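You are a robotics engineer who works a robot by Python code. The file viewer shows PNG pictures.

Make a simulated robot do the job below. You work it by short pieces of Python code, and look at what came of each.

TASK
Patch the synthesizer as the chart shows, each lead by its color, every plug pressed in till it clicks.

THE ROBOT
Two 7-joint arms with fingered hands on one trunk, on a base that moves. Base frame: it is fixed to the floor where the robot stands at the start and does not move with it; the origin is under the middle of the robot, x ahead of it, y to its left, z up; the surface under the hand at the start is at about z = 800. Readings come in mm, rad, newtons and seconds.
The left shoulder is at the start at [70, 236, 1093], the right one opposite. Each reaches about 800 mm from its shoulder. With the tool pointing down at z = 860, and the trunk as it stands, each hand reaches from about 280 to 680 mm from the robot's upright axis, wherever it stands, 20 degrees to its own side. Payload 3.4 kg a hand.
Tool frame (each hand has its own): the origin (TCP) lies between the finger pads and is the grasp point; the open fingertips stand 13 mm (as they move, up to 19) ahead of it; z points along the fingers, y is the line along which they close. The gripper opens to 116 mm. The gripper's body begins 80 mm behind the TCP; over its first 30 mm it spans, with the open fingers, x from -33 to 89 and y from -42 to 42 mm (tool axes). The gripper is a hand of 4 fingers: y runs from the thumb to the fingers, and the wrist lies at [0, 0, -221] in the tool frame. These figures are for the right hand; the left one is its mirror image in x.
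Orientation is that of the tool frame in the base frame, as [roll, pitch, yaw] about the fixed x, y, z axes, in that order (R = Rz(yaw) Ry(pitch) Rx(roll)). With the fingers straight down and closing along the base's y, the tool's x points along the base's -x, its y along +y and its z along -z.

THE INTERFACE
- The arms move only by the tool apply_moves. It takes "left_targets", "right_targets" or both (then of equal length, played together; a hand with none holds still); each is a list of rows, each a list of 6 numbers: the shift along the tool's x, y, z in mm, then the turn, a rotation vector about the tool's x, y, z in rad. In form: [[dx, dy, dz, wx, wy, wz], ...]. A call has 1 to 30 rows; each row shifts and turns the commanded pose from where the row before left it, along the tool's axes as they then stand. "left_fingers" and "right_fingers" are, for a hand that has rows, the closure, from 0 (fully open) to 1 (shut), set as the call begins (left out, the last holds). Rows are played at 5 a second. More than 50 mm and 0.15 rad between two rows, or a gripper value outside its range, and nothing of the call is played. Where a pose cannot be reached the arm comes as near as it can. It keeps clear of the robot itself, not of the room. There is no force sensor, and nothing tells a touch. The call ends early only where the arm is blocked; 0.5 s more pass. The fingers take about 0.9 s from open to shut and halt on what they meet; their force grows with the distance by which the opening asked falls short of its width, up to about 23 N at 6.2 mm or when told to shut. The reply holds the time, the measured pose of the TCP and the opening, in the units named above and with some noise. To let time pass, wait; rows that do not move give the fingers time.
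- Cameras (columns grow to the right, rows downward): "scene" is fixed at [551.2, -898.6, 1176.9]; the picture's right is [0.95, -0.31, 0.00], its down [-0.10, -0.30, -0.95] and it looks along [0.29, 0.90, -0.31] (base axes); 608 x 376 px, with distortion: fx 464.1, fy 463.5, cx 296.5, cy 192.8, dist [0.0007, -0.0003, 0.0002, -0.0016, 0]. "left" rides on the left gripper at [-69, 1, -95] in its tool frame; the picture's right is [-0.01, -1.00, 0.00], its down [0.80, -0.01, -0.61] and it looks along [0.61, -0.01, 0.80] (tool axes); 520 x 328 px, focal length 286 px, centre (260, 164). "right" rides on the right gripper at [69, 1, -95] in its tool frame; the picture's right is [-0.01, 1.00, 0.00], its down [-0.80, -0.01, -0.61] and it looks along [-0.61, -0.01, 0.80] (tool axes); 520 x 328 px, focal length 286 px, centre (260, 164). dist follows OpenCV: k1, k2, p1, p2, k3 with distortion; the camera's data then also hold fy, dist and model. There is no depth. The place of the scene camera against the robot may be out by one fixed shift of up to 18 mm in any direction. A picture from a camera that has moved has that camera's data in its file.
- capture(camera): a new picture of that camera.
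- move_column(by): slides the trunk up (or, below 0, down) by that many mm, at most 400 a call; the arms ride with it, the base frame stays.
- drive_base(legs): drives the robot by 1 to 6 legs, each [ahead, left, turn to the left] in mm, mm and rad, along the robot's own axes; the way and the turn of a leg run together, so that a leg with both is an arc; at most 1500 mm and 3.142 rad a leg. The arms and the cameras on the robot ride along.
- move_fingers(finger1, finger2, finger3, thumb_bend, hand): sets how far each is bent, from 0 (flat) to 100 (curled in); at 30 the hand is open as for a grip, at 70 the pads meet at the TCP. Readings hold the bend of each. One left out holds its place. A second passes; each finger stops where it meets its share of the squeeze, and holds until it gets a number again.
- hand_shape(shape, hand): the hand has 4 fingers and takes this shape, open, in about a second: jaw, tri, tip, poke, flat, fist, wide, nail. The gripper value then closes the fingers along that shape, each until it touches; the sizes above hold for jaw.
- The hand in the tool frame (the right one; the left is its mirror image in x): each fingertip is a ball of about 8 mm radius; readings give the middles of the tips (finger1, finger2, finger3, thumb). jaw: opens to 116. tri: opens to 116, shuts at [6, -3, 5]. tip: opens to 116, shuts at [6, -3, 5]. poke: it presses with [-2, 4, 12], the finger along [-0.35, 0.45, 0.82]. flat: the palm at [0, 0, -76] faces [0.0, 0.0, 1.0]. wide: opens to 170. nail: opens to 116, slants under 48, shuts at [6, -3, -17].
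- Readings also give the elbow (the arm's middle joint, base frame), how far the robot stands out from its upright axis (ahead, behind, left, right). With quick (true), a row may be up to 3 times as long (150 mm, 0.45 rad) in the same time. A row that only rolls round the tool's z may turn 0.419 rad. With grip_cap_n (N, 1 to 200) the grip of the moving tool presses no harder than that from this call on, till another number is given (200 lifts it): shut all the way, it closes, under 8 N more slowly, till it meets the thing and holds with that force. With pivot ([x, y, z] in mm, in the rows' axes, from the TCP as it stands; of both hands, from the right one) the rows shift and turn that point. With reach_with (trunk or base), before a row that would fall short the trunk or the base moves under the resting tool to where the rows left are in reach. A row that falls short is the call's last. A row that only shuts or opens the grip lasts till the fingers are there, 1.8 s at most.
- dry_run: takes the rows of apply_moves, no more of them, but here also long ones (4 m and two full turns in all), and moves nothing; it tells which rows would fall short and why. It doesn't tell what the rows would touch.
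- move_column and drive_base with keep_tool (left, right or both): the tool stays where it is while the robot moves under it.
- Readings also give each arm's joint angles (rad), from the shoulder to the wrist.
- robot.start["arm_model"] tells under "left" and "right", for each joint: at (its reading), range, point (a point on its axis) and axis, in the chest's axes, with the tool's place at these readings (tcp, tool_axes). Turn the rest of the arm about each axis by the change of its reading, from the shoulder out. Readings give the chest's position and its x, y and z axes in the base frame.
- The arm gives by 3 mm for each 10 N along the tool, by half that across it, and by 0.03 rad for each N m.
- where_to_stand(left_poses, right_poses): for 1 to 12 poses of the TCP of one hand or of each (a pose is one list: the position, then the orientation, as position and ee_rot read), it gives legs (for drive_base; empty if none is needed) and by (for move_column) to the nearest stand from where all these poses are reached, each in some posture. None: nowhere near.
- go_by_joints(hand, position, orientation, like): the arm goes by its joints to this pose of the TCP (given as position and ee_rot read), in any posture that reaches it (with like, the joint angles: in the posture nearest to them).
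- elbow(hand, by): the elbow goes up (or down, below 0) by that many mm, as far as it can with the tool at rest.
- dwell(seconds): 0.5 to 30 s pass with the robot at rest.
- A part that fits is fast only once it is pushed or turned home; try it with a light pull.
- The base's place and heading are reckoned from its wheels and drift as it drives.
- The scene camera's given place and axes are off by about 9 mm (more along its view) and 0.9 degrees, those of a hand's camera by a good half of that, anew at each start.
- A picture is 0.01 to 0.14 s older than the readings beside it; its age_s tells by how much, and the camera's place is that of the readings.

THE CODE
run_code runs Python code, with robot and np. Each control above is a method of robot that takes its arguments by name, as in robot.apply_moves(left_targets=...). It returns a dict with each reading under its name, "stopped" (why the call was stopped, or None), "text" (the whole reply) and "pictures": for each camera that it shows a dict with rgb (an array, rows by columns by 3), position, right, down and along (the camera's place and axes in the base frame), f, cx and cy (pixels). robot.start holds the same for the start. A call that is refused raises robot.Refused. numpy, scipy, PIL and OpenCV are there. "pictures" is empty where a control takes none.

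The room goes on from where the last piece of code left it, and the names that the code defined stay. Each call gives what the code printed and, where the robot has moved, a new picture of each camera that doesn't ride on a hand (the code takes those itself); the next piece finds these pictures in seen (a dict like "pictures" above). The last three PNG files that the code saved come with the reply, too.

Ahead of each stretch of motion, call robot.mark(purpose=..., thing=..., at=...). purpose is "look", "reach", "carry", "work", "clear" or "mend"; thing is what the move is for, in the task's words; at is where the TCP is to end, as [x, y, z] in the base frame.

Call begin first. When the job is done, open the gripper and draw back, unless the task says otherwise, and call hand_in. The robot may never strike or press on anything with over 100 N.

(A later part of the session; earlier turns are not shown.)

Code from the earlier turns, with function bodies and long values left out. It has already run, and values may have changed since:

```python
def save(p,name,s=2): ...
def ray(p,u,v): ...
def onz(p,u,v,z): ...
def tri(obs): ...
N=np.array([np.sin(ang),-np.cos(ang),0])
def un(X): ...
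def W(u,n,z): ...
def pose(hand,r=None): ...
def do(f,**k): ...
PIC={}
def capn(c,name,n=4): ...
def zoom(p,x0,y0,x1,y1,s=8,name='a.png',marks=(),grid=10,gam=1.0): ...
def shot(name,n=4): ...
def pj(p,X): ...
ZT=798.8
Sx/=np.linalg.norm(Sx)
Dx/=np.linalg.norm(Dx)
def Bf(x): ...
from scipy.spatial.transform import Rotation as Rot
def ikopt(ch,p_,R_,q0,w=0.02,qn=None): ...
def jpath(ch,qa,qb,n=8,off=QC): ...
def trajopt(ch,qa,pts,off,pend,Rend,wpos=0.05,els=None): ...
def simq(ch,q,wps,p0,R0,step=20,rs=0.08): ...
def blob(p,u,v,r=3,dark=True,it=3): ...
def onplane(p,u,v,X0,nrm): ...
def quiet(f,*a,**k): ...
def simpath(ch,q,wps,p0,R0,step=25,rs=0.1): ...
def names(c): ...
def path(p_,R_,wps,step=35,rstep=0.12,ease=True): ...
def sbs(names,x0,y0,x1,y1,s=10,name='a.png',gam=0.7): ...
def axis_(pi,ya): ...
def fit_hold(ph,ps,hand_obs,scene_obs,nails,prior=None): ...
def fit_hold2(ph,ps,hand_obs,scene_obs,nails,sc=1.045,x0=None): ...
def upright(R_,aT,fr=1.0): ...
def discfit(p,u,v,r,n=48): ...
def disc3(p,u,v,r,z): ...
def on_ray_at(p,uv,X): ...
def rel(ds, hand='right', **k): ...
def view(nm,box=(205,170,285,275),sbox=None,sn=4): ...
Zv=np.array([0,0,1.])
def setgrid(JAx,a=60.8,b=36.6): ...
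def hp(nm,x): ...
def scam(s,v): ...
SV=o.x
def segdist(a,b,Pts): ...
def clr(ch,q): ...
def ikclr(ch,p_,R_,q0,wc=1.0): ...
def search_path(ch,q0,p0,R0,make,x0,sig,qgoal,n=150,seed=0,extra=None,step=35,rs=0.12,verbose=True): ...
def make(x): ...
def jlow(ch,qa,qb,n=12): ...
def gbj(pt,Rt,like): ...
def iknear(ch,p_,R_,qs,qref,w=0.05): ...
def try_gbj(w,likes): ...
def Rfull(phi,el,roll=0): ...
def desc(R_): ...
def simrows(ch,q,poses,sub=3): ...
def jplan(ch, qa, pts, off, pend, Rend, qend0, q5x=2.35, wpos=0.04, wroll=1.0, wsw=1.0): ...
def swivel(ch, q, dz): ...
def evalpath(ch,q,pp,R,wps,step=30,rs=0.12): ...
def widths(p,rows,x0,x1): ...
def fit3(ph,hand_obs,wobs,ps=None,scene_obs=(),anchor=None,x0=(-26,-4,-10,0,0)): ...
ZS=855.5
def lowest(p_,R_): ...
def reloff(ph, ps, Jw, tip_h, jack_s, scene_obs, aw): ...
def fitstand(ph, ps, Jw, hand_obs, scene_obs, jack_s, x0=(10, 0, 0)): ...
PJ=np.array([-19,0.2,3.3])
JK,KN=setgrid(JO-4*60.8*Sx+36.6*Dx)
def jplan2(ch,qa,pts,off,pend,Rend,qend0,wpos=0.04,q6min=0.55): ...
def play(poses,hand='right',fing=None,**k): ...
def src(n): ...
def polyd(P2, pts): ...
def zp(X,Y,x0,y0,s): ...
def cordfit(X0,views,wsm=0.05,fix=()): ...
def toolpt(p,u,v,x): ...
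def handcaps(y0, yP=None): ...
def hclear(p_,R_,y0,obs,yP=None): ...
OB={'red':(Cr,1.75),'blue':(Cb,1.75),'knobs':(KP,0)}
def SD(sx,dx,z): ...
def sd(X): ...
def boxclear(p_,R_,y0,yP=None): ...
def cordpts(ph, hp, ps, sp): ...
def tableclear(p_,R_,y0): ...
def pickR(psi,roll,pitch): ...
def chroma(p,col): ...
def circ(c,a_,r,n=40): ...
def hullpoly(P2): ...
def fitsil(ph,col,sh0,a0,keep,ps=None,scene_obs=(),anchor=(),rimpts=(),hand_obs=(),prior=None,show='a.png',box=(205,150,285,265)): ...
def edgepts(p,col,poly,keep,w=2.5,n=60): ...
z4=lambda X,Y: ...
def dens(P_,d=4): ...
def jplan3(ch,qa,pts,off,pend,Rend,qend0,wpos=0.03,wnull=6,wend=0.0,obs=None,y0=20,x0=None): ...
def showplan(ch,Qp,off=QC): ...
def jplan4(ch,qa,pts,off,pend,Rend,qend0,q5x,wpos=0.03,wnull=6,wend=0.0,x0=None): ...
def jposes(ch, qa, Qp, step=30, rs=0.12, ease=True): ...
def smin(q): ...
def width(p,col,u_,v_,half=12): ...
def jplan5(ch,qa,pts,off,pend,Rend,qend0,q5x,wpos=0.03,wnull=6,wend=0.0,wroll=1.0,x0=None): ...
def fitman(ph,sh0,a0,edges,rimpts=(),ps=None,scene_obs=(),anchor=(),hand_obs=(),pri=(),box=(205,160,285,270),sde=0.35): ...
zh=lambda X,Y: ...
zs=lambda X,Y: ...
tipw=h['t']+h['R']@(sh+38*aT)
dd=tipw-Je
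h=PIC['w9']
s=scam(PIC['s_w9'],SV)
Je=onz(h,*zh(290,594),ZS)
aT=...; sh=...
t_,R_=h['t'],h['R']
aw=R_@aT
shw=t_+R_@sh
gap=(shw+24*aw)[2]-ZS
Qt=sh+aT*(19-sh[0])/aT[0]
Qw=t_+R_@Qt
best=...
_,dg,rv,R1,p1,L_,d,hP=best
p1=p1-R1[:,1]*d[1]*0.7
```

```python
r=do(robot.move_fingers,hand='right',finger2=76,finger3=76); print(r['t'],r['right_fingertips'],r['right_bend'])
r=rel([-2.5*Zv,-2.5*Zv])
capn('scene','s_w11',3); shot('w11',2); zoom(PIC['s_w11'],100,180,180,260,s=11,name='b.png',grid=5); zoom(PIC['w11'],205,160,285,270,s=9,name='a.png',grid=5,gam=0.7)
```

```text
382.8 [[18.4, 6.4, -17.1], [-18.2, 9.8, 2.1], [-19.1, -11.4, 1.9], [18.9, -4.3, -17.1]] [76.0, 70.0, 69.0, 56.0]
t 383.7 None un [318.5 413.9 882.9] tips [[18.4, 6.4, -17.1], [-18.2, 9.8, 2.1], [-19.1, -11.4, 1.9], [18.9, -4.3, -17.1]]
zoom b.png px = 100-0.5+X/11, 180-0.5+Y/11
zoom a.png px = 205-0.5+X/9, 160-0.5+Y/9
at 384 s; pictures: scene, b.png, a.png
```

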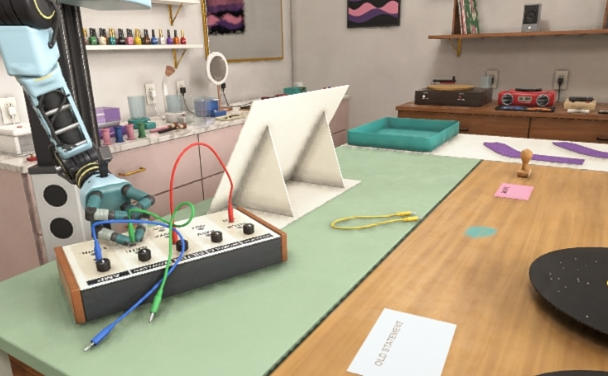

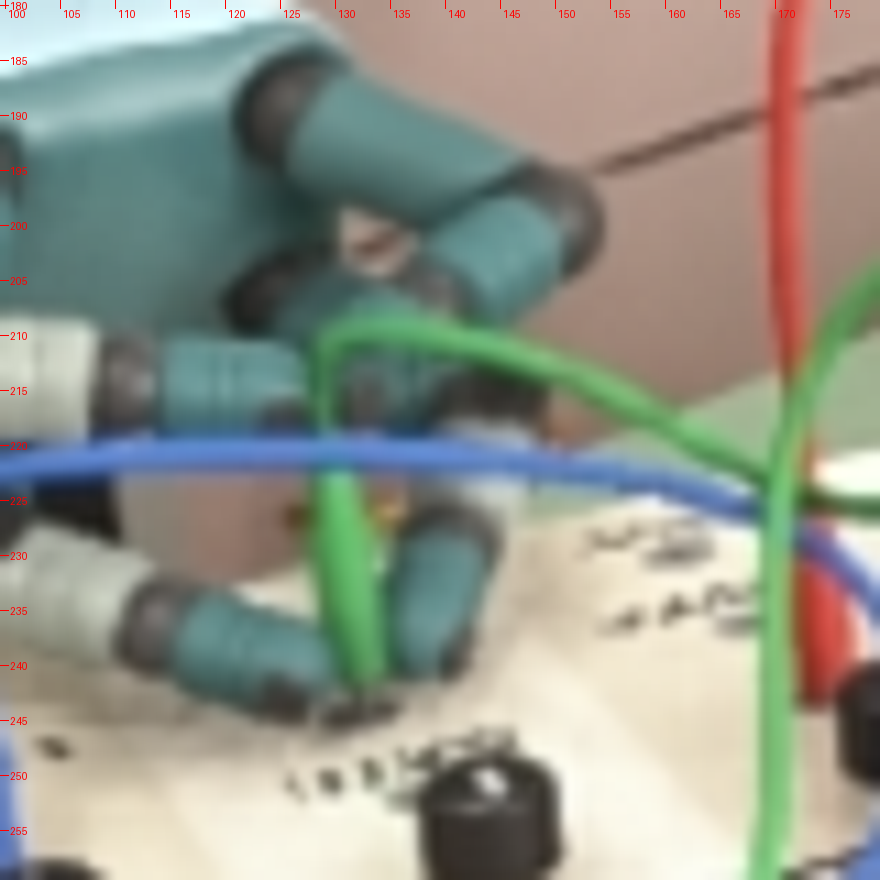

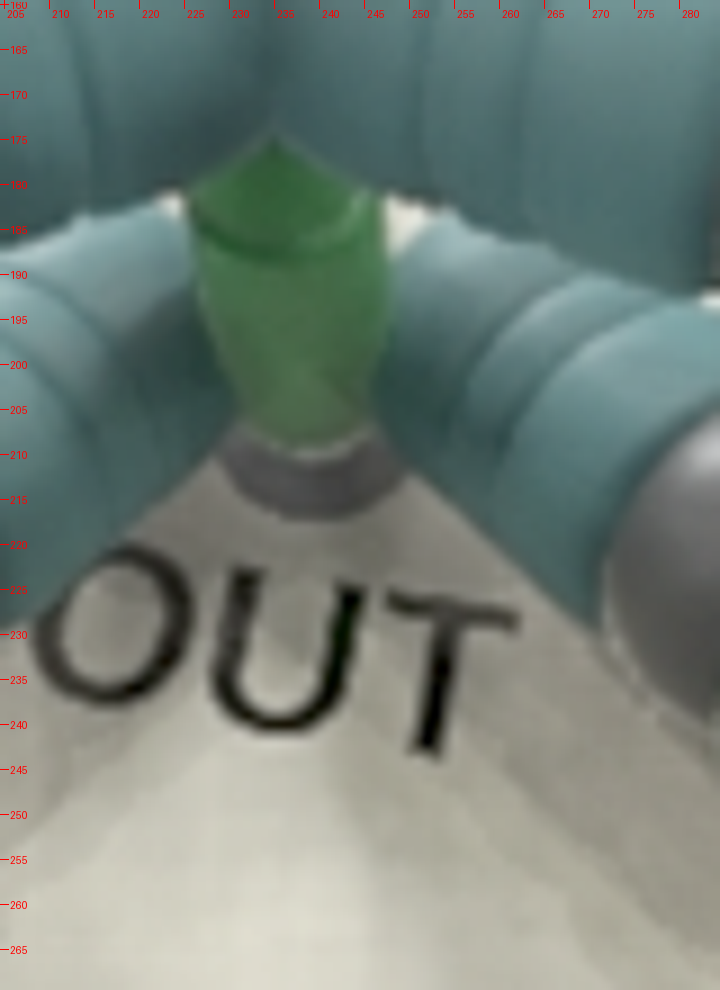

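```python
r=rel([1.5*Zv])
r=do(robot.move_fingers,hand='right',finger1=58,thumb_bend=58,finger2=63,finger3=63); print(r['t'],r['right_fingertips'],r['right_bend'])
p0,R0=pose('right'); X=p0+R0@PJ; tgt=Je+32.5*Zv; d=tgt-X; print(np.array([d@Sx,d@Dx,d[2]]).round(1)); d=np.array([0,0,d[2]])
r=rel([d*0.3,d*0.4,d*0.3])
capn('scene','s_w12',3); shot('w12',3); zoom(PIC['s_w12'],100,180,180,260,s=11,name='b.png',grid=5); zoom(PIC['w12'],205,160,285,270,s=9,name='a.png',grid=5,gam=0.8)
```

```text
t 384.1 None un [318.4 413.8 883. ] tips [[18.4, 6.4, -17.1], [-18.2, 9.8, 2.1], [-19.0, -12.1, 2.0], [18.9, -4.3, -17.1]]
385.6 [[19.2, 13.2, -4.7], [-18.9, 17.8, 4.9], [-19.2, -17.6, 5.8], [19.6, -26.7, 3.8]] [70.0, 63.0, 63.0, 57.0]
[ 1.4 -3.  24.2]
t 386.9 None un [318.  414.6 908.3] tips [[19.2, 24.2, 4.3], [-18.9, 17.8, 4.9], [-19.2, -17.6, 5.8], [19.6, -26.7, 3.8]]
zoom b.png px = 100-0.5+X/11, 180-0.5+Y/11
zoom a.png px = 205-0.5+X/9, 160-0.5+Y/9
at 387 s; pictures: scene, b.png, a.png
```

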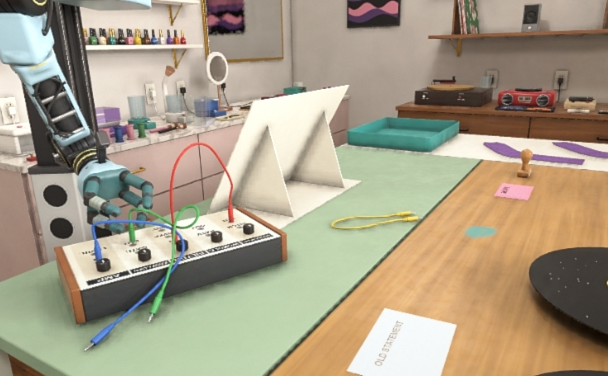

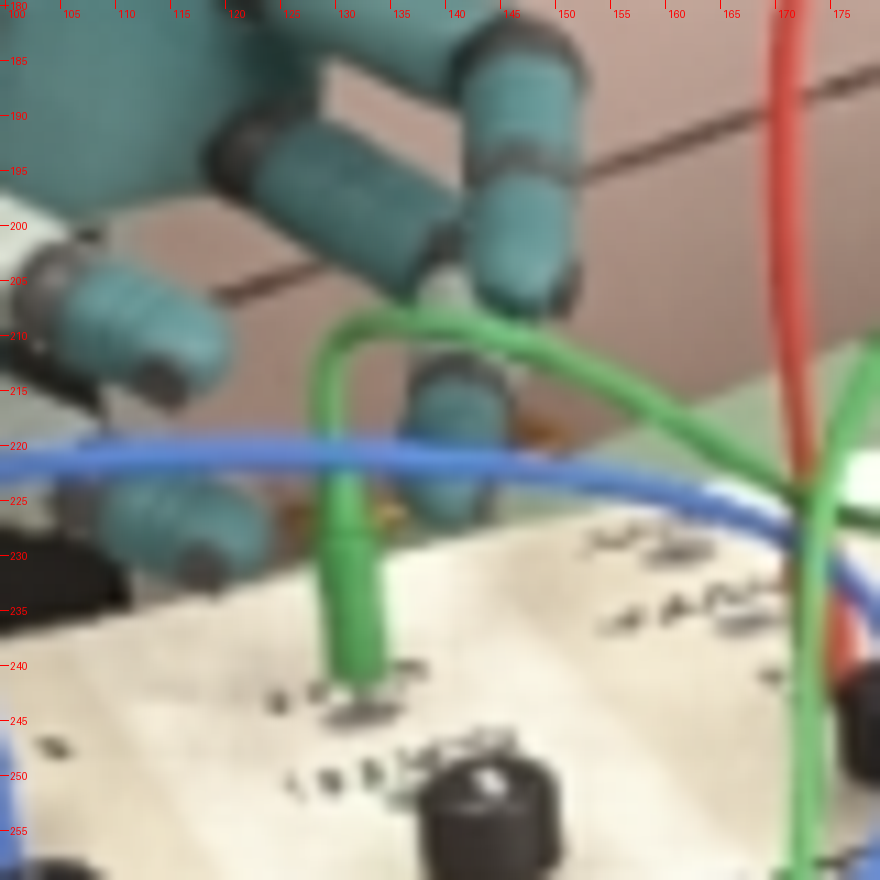

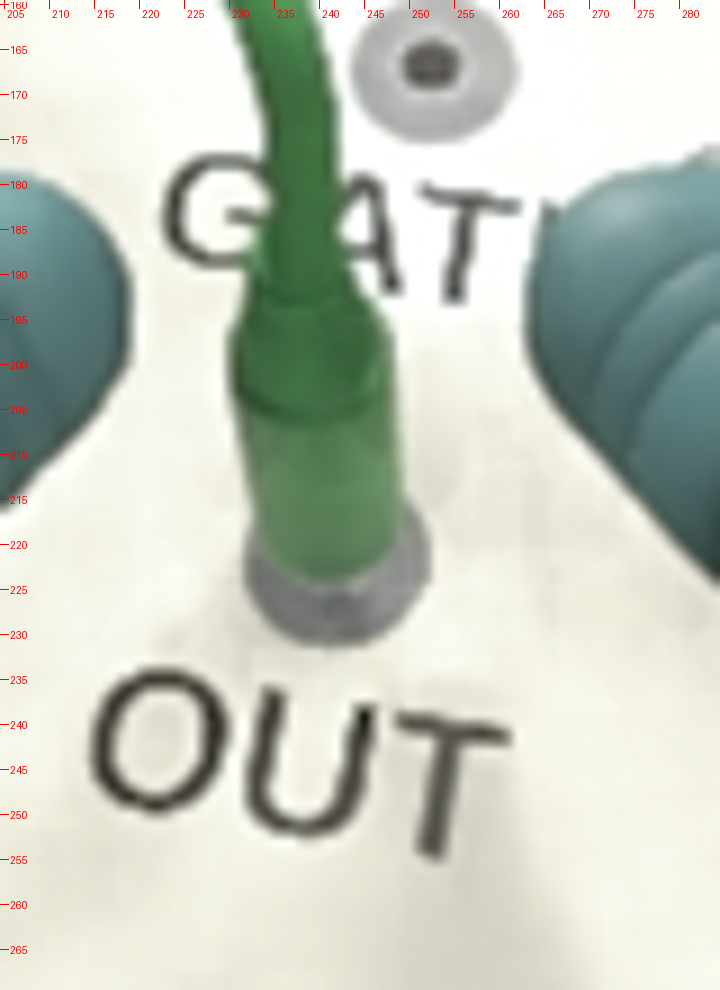

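```python
h=PIC['w12']; s=scam(PIC['s_w12'],SV); Je=onz(h,*zh(337,560),ZS); print(un(Je).round(1))
gap,up=fitstand(h,s,Je,[(0,zh(310,358),0.6),(24,zh(329,520),0.6)],[(0,zs(350,532),0.4),(24,zs(358,680),0.4)],zs(362,715),x0=(6,0,0))
t_,R_=h['t'],h['R']; PJ2=np.array([-19,-0.3,2.6]); tgt=Je+(gap+24+2.5)*up; d=tgt-(t_+R_@PJ2); print('shift tool',(R_.T@d).round(1))
```

```text
[319.6 408.1 855.5]
res [-0.7 -0.4  0.5  0.8 -1.4  0.2  0.1 -0.2] gap 6.0 lean u 0.1 n 3.6 deg sd [0.42 0.01 0.01]
  L -12 tool [-11.1  -1.3   1.1]
  L -6 tool [-16.7  -1.3   3.1]
  L 0 tool [-22.4  -1.3   5.1]
  L 24 tool [-45.   -1.3  13.2]
shift tool [-1.  -1.   1.7]
at 387 s; pictures: none, as the robot has not moved
```

```python
r=rel([R_@np.array([-1.0,-0.9,1.1])])
r=do(robot.move_fingers,hand='right',finger2=76,finger3=76); print(r['t'],r['right_fingertips'],r['right_bend'])
shot('w13',2)
r=rel([-3*Zv-0.3*N,-3*Zv-0.3*N,-2.5*Zv-0.2*N,-1.5*Zv])
capn('scene','s_w14',3); shot('w14',2); sbs(['w13','w14'],205,165,275,250,s=8,name='a.png',gam=0.7); sbs(['s_w12','s_w14'],115,210,150,255,s=14,name='b.png',gam=0.9)
```

```text
t 387.7 None un [317.7 415.8 905.1] tips [[18.8, 27.7, 5.7], [-18.9, 17.8, 4.9], [-19.2, -17.6, 5.8], [19.6, -26.7, 3.8]]
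388.5 [[18.8, 27.7, 5.7], [-19.4, 8.5, 2.8], [-19.1, -9.3, 3.2], [19.6, -26.7, 3.8]] [57.0, 70.0, 70.0, 57.0]
t 389.7 None un [317.5 414.8 899.9] tips [[18.8, 27.7, 5.7], [-19.1, 10.3, 3.1], [-19.1, -9.3, 3.2], [19.6, -26.7, 3.8]]
at 390 s; pictures: scene, a.png, b.png
```

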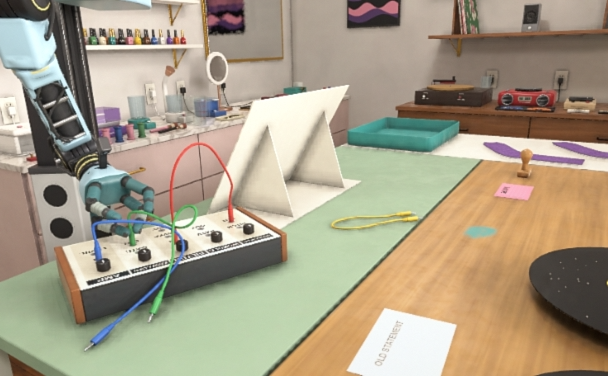

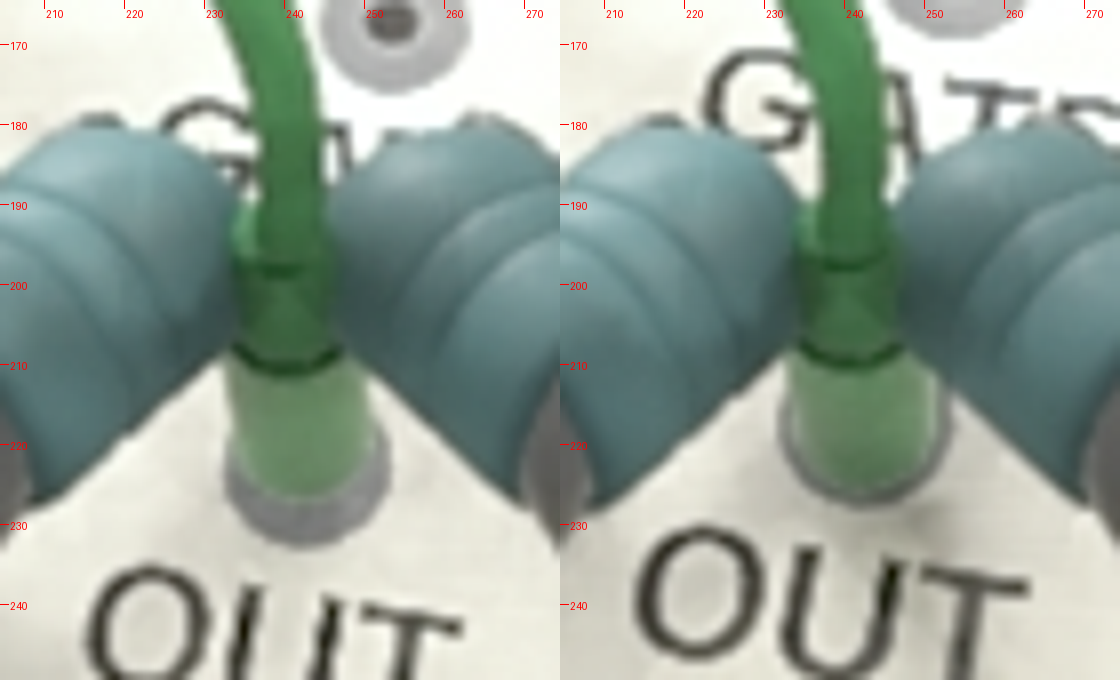

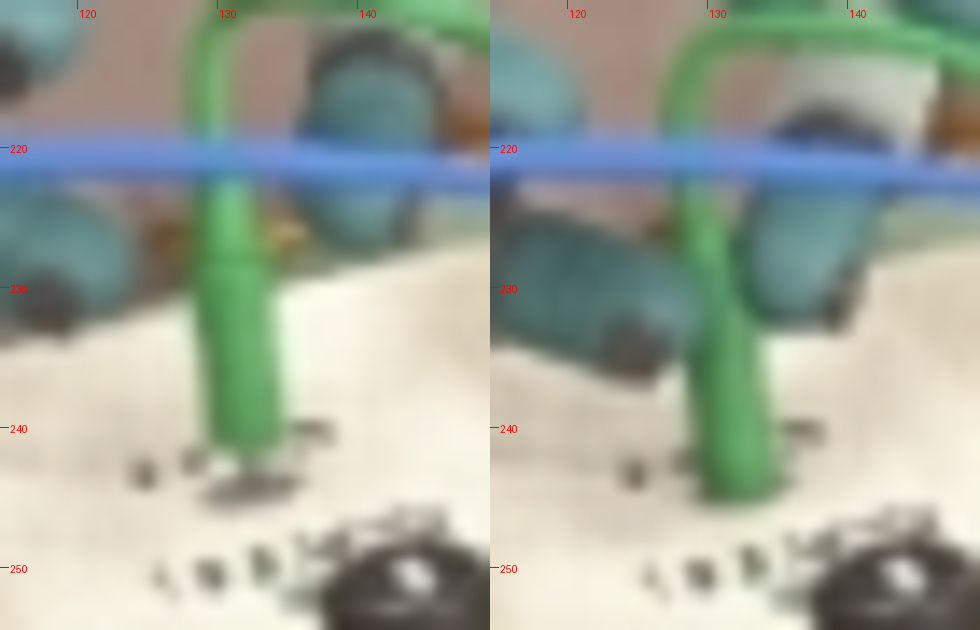

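```python
r=rel([3.5*Zv,3*Zv])
shot('w15',2); capn('scene','s_w15',4); sbs(['w14','w15'],205,165,275,250,s=8,name='a.png',gam=0.7); zoom(PIC['s_w15'],70,180,230,360,s=6,name='b.png'); save(PIC['w15'],'c.png',2)
```

```text
t 391.4 None un [317.9 415.  902.3] tips [[18.8, 27.7, 5.7], [-18.1, 8.9, 2.6], [-18.5, -8.3, 3.0], [19.6, -26.7, 3.8]]
zoom b.png px = 70-0.5+X/6, 180-0.5+Y/6
at 391 s; pictures: scene, a.png, b.png, c.png
```

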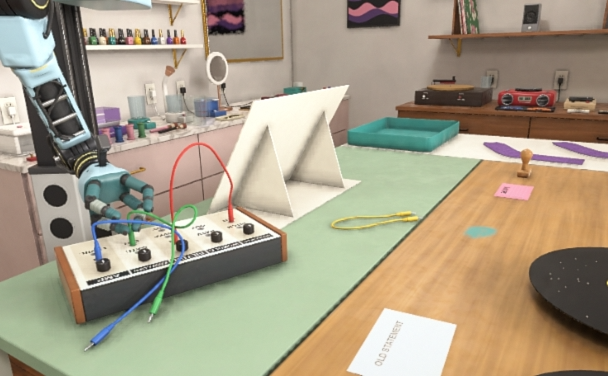

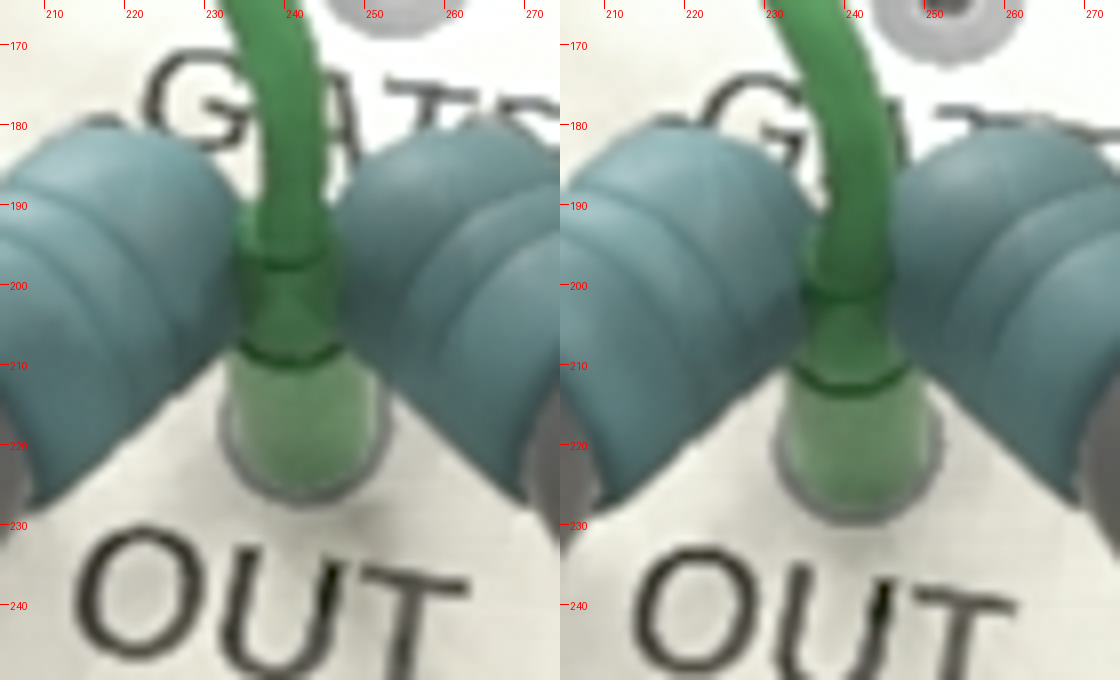

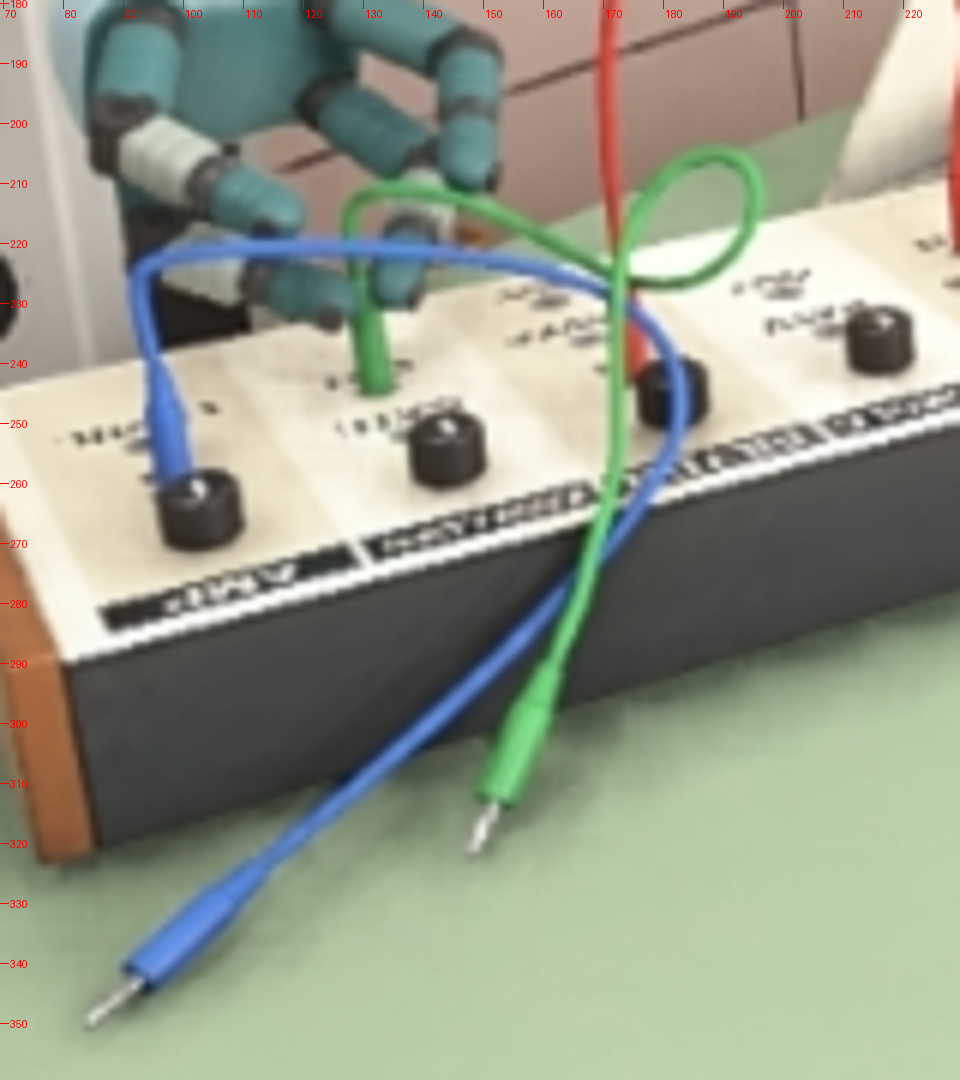

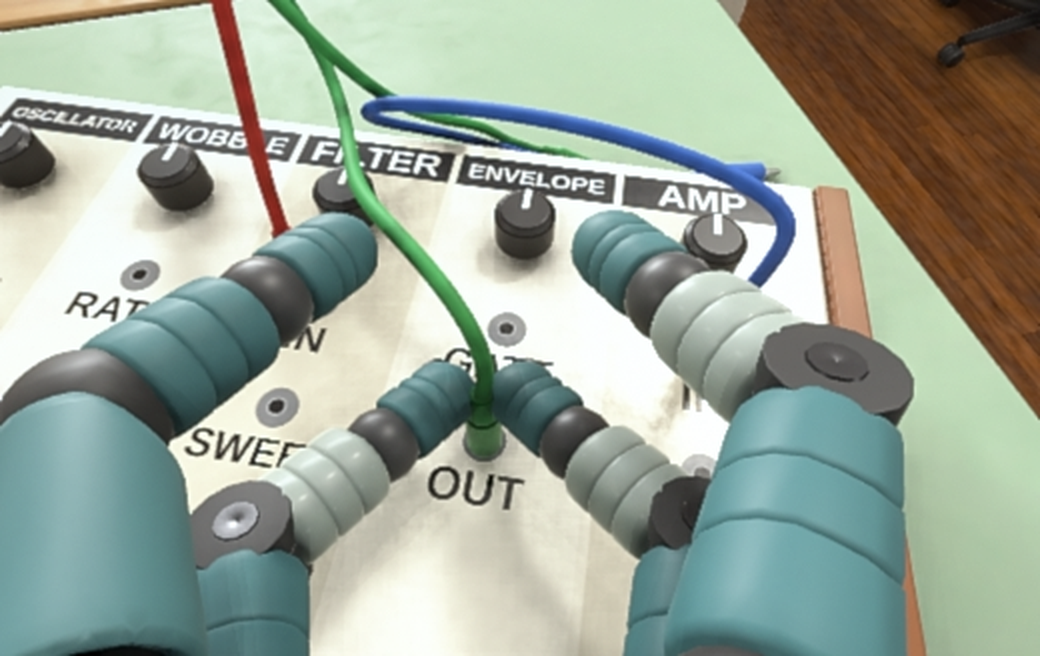

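```python
ph=shot('x0',4); ps=capn('scene','s_x0',6)
save(ph,'a.png',2); zoom(ps,100,170,400,376,s=4,name='b.png',grid=20); save(ps,'c.png',2)
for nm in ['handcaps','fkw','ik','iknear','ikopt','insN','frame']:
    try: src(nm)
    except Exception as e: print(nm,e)
print(SV, {k:(un(v).round(0),sd(v)) for k,v in JK.items()})
```

```text
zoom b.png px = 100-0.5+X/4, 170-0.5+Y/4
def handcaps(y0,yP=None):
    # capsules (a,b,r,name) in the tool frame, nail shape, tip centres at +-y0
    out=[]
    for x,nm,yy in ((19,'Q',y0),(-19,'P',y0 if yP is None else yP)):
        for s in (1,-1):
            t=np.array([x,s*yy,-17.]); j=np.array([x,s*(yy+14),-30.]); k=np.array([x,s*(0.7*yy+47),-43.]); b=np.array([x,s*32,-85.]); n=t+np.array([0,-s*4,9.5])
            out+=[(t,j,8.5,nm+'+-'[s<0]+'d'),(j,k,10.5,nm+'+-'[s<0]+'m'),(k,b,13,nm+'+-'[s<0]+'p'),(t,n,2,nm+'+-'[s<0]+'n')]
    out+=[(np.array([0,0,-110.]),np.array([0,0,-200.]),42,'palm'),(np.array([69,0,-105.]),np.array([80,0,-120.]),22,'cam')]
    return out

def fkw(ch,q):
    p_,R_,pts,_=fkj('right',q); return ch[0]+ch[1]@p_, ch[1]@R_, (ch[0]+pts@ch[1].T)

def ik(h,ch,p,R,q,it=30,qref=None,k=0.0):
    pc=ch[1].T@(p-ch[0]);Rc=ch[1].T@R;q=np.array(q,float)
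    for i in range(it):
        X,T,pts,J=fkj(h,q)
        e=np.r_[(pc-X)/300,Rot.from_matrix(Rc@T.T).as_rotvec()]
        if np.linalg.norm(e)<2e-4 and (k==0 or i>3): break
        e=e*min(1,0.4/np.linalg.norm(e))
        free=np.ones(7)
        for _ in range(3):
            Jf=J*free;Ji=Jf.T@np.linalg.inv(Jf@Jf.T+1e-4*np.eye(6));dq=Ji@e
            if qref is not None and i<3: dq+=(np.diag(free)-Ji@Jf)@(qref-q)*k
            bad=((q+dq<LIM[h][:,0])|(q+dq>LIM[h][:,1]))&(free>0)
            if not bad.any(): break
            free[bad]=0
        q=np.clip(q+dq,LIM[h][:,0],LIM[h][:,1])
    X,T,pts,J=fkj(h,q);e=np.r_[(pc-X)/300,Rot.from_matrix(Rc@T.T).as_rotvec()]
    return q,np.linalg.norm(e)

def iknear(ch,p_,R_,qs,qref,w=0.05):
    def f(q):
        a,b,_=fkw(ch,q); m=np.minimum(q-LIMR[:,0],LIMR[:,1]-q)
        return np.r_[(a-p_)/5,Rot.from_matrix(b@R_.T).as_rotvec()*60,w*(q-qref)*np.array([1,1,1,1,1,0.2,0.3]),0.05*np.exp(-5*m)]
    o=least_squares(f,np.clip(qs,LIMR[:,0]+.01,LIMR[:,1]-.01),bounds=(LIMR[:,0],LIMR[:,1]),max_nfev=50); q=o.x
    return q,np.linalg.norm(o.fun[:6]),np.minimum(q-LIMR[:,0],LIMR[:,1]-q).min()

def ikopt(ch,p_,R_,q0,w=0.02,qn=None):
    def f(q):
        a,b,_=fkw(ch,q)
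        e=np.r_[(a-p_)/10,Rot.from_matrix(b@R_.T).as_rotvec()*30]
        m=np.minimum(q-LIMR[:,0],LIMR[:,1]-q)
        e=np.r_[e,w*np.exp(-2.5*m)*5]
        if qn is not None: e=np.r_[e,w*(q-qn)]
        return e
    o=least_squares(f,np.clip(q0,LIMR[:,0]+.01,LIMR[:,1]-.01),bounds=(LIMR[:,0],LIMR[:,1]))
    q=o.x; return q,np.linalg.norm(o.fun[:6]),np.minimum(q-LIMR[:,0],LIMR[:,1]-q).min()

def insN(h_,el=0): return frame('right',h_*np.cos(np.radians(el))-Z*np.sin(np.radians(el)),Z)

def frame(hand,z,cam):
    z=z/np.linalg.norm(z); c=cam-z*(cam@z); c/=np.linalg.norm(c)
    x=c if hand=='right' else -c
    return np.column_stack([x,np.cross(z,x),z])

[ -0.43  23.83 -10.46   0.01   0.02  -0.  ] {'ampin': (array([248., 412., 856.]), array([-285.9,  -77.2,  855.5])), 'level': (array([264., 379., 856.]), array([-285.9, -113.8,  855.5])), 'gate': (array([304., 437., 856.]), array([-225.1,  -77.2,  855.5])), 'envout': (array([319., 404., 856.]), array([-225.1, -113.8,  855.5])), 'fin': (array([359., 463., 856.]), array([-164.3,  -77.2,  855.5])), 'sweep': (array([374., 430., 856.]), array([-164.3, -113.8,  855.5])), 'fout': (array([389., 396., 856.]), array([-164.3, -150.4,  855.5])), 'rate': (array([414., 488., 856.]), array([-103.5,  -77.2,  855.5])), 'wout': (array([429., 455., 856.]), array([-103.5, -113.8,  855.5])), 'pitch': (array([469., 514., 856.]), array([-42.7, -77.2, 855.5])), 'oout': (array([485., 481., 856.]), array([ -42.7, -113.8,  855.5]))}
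at 391 s; pictures: a.png, b.png, c.png
```

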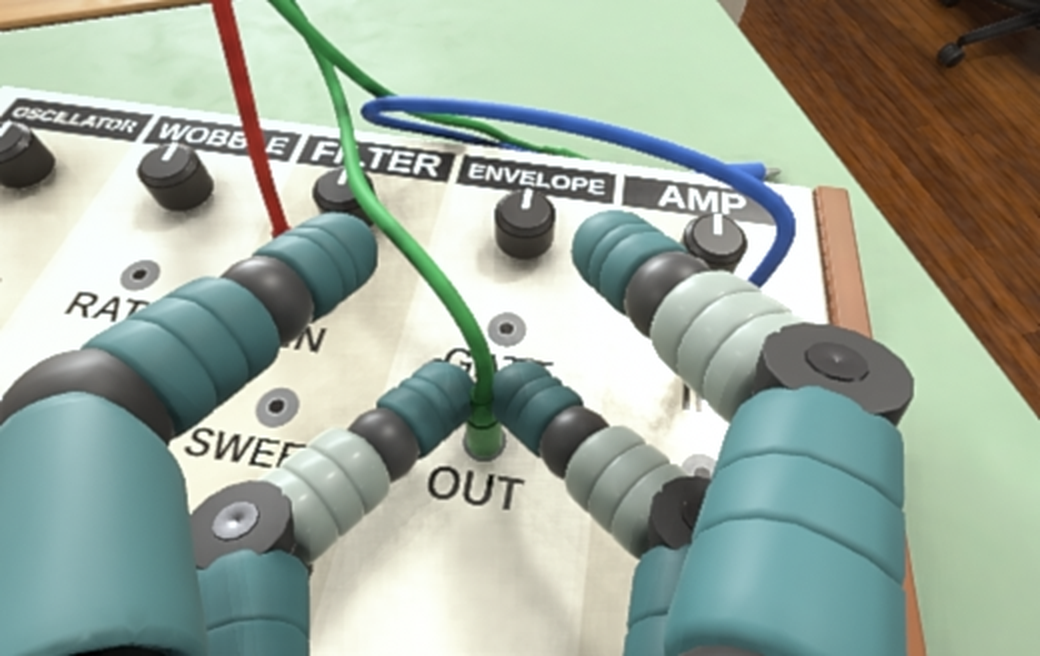

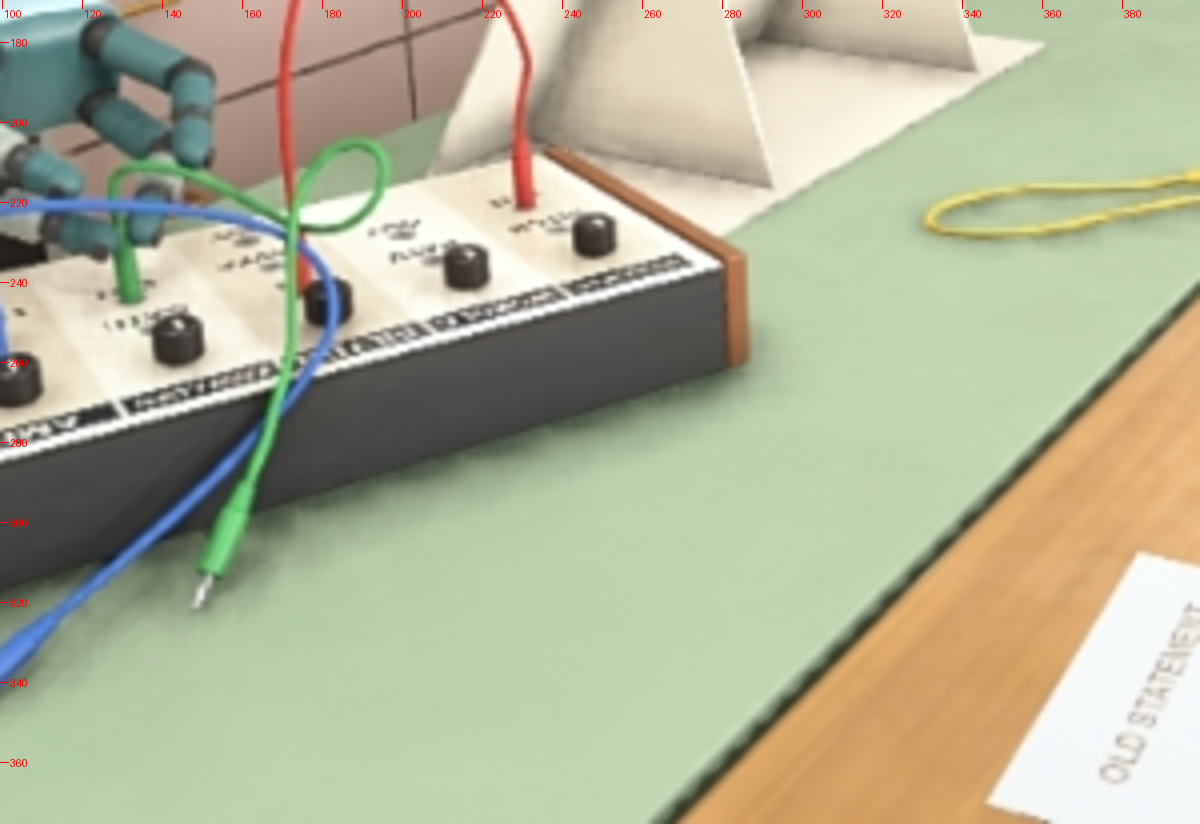

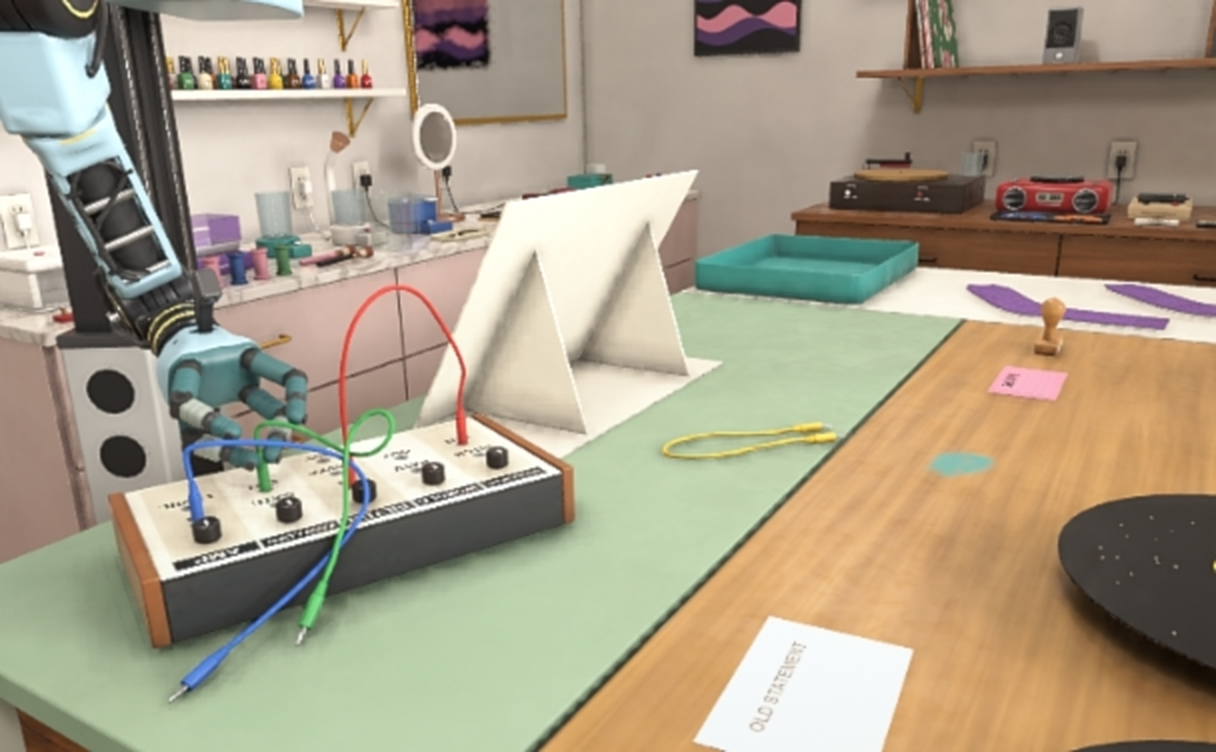

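```python
zoom(ph,100,0,420,130,s=4,name='a.png',grid=10,gam=0.9)
zoom(ps,120,195,210,330,s=8,name='b.png',grid=10,gam=0.9)
save(PIC['w5'],'c.png',2)
print(un(ph['position']),un(PIC['w5']['position']),un(PIC['w15']['position']))
```

```text
zoom a.png px = 100-0.5+X/4, 0-0.5+Y/4
zoom b.png px = 120-0.5+X/8, 195-0.5+Y/8
[ 324.87  357.63 1009.44] [ 324.52  340.21 1048.99] [ 324.87  357.63 1009.44]
at 391 s; pictures: a.png, b.png, c.png
```

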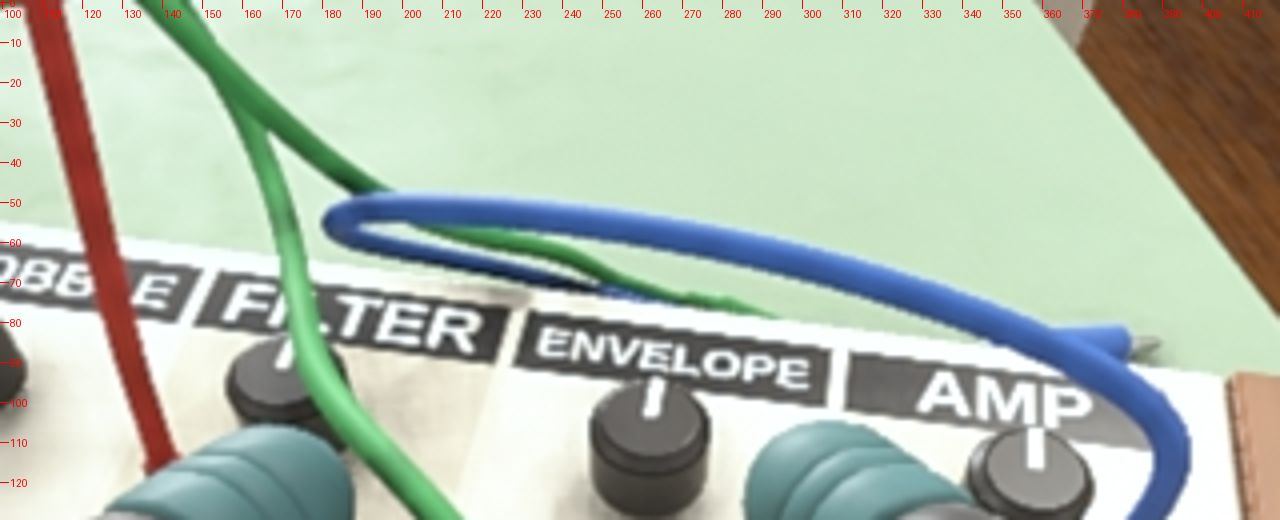

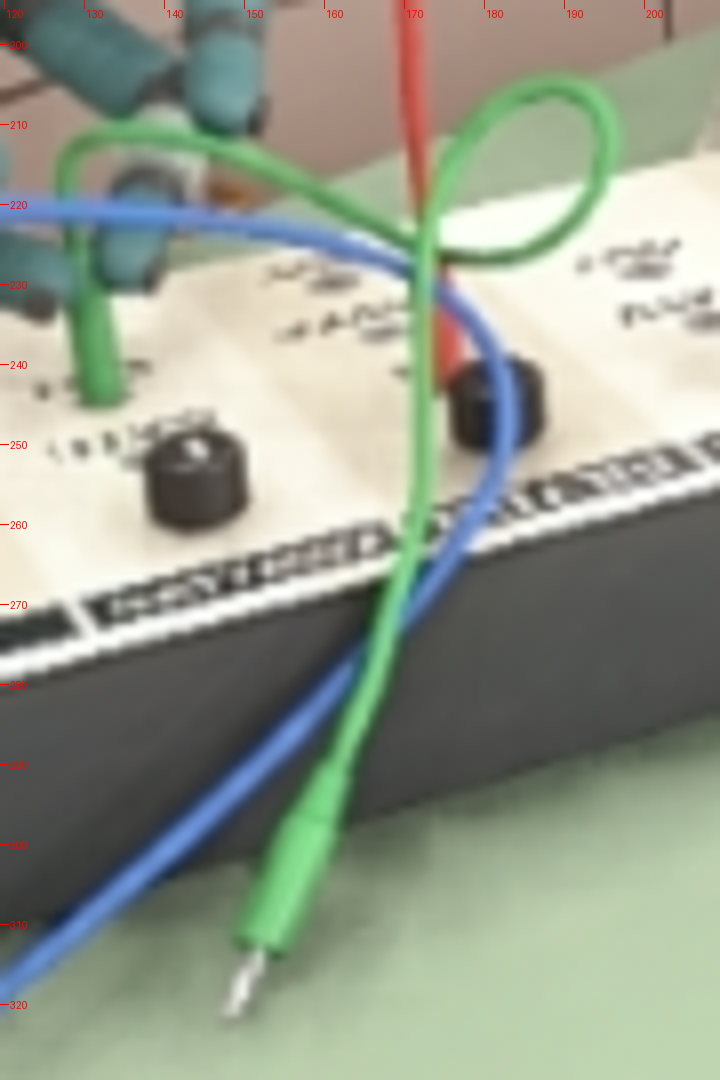

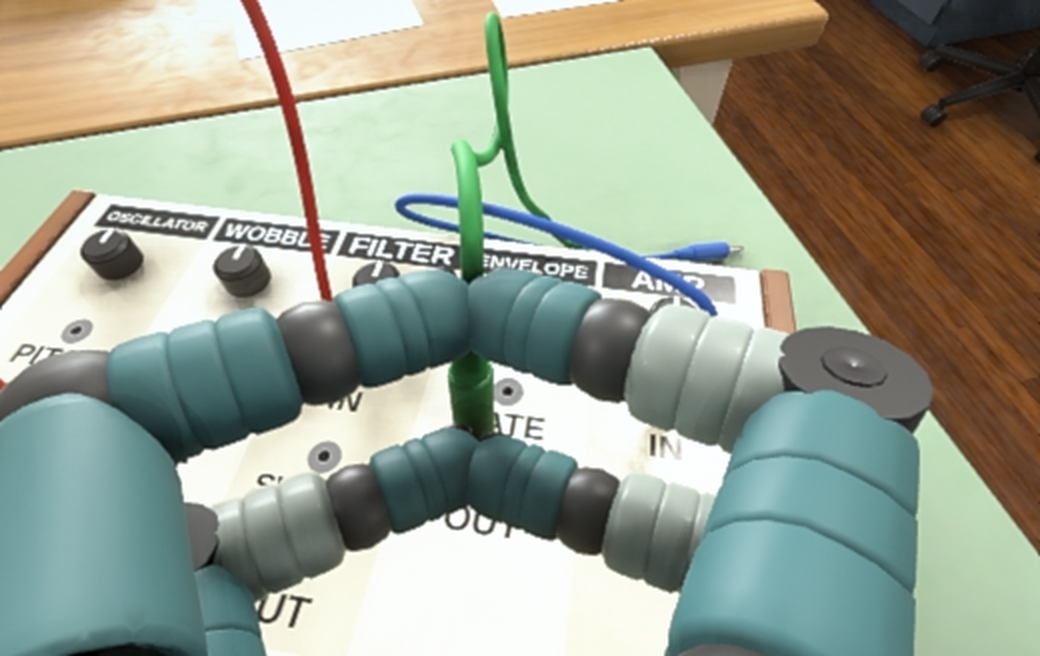

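```python
psc=scam(ps,SV)
Jenv=W(319.6,408.1,ZS)
print('envout in scene',pj(psc,Jenv),' seen ~ (131.6,244.2)')
sp=np.array([(148.3,321),(152.3,312.3),(157.8,296.8),(161.3,290.3),(165.3,280),(168.5,270),(171.5,260),(172.6,250),(172.3,240),(172.3,230),(173.5,220),(176,213),(181,207.5)])
hp=[(240.5,62.5),(220,59),(210,56.5),(190,46),(170,33),(160,25),(150,14),(138,2)]
X=cordpts(ph,hp,psc,sp)
for x,h_ in zip(X,hp): print(h_,un(x).round(1),sd(x),pj(psc,x).round(1))
print('tip',sd(onz(psc,148.3,321,ZT+1.7)),un(onz(psc,148.3,321,ZT+1.7)))
print('relief tri',[ (sd(t[0]),t[1]) for t in [tri([(ph,240.5,62.5),(psc,161.3,290.3)])]])
sp2=np.array([(195.3,213),(192,221),(186,225.5),(180,226.5),(171,224.5),(160,218.5),(150,213.5),(140,211.3),(131,212),(128,216),(128.3,224)])
hp2=[(160,28),(166,42),(171,56),(173,72),(177,88),(185,104),(196,115),(212,129),(228,148),(239,170)]
X2=cordpts(ph,hp2,psc,sp2)
for x,h_ in zip(X2,hp2): print(h_,un(x).round(1),sd(x),pj(psc,x).round(1))
print([ (sd(x)) for x in OB['blue'][0][::4]])
```

```text
envout in scene [131.68 243.4 ]  seen ~ (131.6,244.2)
(240.5, 62.5) [293.3 527.7 857.1] [-196.7    9.1  857.1] [169.9 265.4]
(220, 59) [309.3 518.1 871.7] [-186.2   -6.3  871.7] [172.5 251. ]
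(210, 56.5) [316.2 511.8 880.4] [-182.6  -14.9  880.4] [172.4 243.2]
(190, 46) [327.  502.7 897.6] [-176.5  -27.7  897.6] [172.4 229.2]
(170, 33) [335.6 498.5 910.5] [-170.5  -35.1  910.5] [173.8 219.1]
(160, 25) [339.3 498.5 915.8] [-167.1  -36.7  915.8] [175.2 215.2]
(150, 14) [342.5 500.3 921.1] [-163.4  -36.4  921.1] [177.3 211.6]
(138, 2) [346.5 503.5 925.8] [-158.5  -35.2  925.8] [180.3 208.3]
tip [-245.6   46.2  800.5] [233.38 540.88 800.5 ]
relief tri [(array([-204.9,   27.5,  835.3]), [array([15. ,  6.7]), array([ 8.7, -5.1])])]
(160, 28) [341.7 517.3 901.5] [-157.   -20.7  901.5] [185.9 225.5]
(166, 42) [339.9 507.8 898.8] [-162.7  -28.5  898.8] [180.9 226.4]
(171, 56) [338.4 495.5 898.7] [-169.2  -39.   898.7] [174.6 225.3]
(173, 72) [338.6 481.8 899.6] [-174.8  -51.6  899.6] [168.5 223.1]
(177, 88) [337.3 464.7 904.5] [-183.1  -66.5  904.5] [160.1 218.5]
(185, 104) [334.3 448.7 910. ] [-192.6  -79.8  910. ] [151.3 214.2]
(196, 115) [330.3 439.1 912.5] [-200.2  -86.8  912.5] [145.2 212.4]
(212, 129) [325.  429.  914.1] [-209.2  -93.8  914.1] [138.2 211.4]
(228, 148) [320.4 419.2 913. ] [-217.5 -100.8  913. ] [131.9 211.9]
(239, 170) [317.9 412.1 906.1] [-222.8 -106.2  906.1] [128.3 215.6]
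[array([-281.7,  -77.7,  889. ]), array([-282.5,  -73.9,  905. ]), array([-279.1,  -69.8,  915.2]), array([-272.3,  -65.4,  920.6]), array([-262.9,  -60.8,  922.5]), array([-251.7,  -56.1,  922. ]), array([-239.7,  -51.5,  920.3]), array([-227.6,  -46.8,  918.5]), array([-215.9,  -42.3,  917.1]), array([-204.7,  -37.6,  915.2]), array([-193.7,  -32.8,  912.1]), array([-183.2,  -27.6,  907. ]), array([-174.4,  -22.1,  900.1]), array([-169. ,  -16.5,  891.9]), array([-168.3,  -10.8,  882.8]), array([-172.2,   -5.3,  873.3]), array([-179.4,   -0.1,  864.3]), array([-188.5,    4.4,  856.3]), array([-198.5,    8.1,  849.7]), array([-209. ,   11.5,  844. ]), array([-219.8,   14.7,  838.9]), array([-230.6,   18.3,  833.9]), array([-241.3,   22.2,  829. ]), array([-252. ,   26.4,  824.4]), array([-262.6,   31.1,  820. ]), array([-273.2,   36.1,  816.1]), array([-283.8,   41.5,  812.7]), array([-291.7,   45.9,  810.6]), array([-305.7,   52.7,  807. ]), array([-319.8,   59.4,  803.4]), array([-282.2,  -77.7,  885. ]), array([-284.2,  -77.4,  869.1])]
at 391 s; pictures: none, as the robot has not moved
```

```python
hp=[(292,79),(280,74.5),(270,73),(260,70.5),(250,66.5)]
X3=cordpts(ph,hp,psc,sp)
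for x,h_ in zip(X3,hp): print(h_,un(x).round(1),sd(x),pj(psc,x).round(1))
zoom(ph,220,45,320,95,s=12,name='a.png',grid=5,gam=0.9)
# plug length constraint
T0=onz(psc,148.3,321,ZT+1.7)
o_,d_=ray(psc,161.3,290.3)
for L in np.arange(-30,31,5):
    t=np.dot(T0-o_,d_)+L; Xr=o_+d_*t; print(L,sd(Xr),np.linalg.norm(Xr-T0).round(1),pj(ph,Xr).round(1))
```

```text
(292, 79) [242.2 542.8 813.9] [-236.7   44.2  813.9] [153.1 310. ]
(280, 74.5) [256.3 538.6 826.6] [-225.7   34.5  826.6] [157.8 296.8]
(270, 73) [266.5 536.2 832.8] [-217.5   28.   832.8] [161.7 289.3]
(260, 70.5) [276.3 533.1 840.5] [-209.8   21.2  840.5] [164.9 281.1]
(250, 66.5) [285.3 530.3 849.2] [-202.8   14.8  849.2] [167.6 272.8]
zoom a.png px = 220-0.5+X/12, 45-0.5+Y/12
-30 [-225.8   59.4  848.8] 53.8 [286.1  34.5]
-25 [-224.7   55.1  846.4] 51.2 [284.  40.]
-20 [-223.7   50.8  844. ] 49.0 [281.9  45.4]
-15 [-222.7   46.5  841.7] 47.1 [279.8  50.9]
-10 [-221.6   42.2  839.3] 45.8 [277.7  56.3]
-5 [-220.6   38.   837. ] 45.0 [275.6  61.7]
0 [-219.5   33.7  834.6] 44.7 [273.5  67.2]
5 [-218.5   29.4  832.2] 45.0 [271.4  72.6]
10 [-217.5   25.1  829.9] 45.8 [269.3  78. ]
15 [-216.4   20.8  827.5] 47.1 [267.2  83.4]
20 [-215.4   16.5  825.2] 49.0 [265.1  88.8]
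25 [-214.4   12.3  822.8] 51.2 [263.   94.2]
30 [-213.3    8.   820.4] 53.8 [260.9  99.7]
at 391 s; pictures: a.png
```

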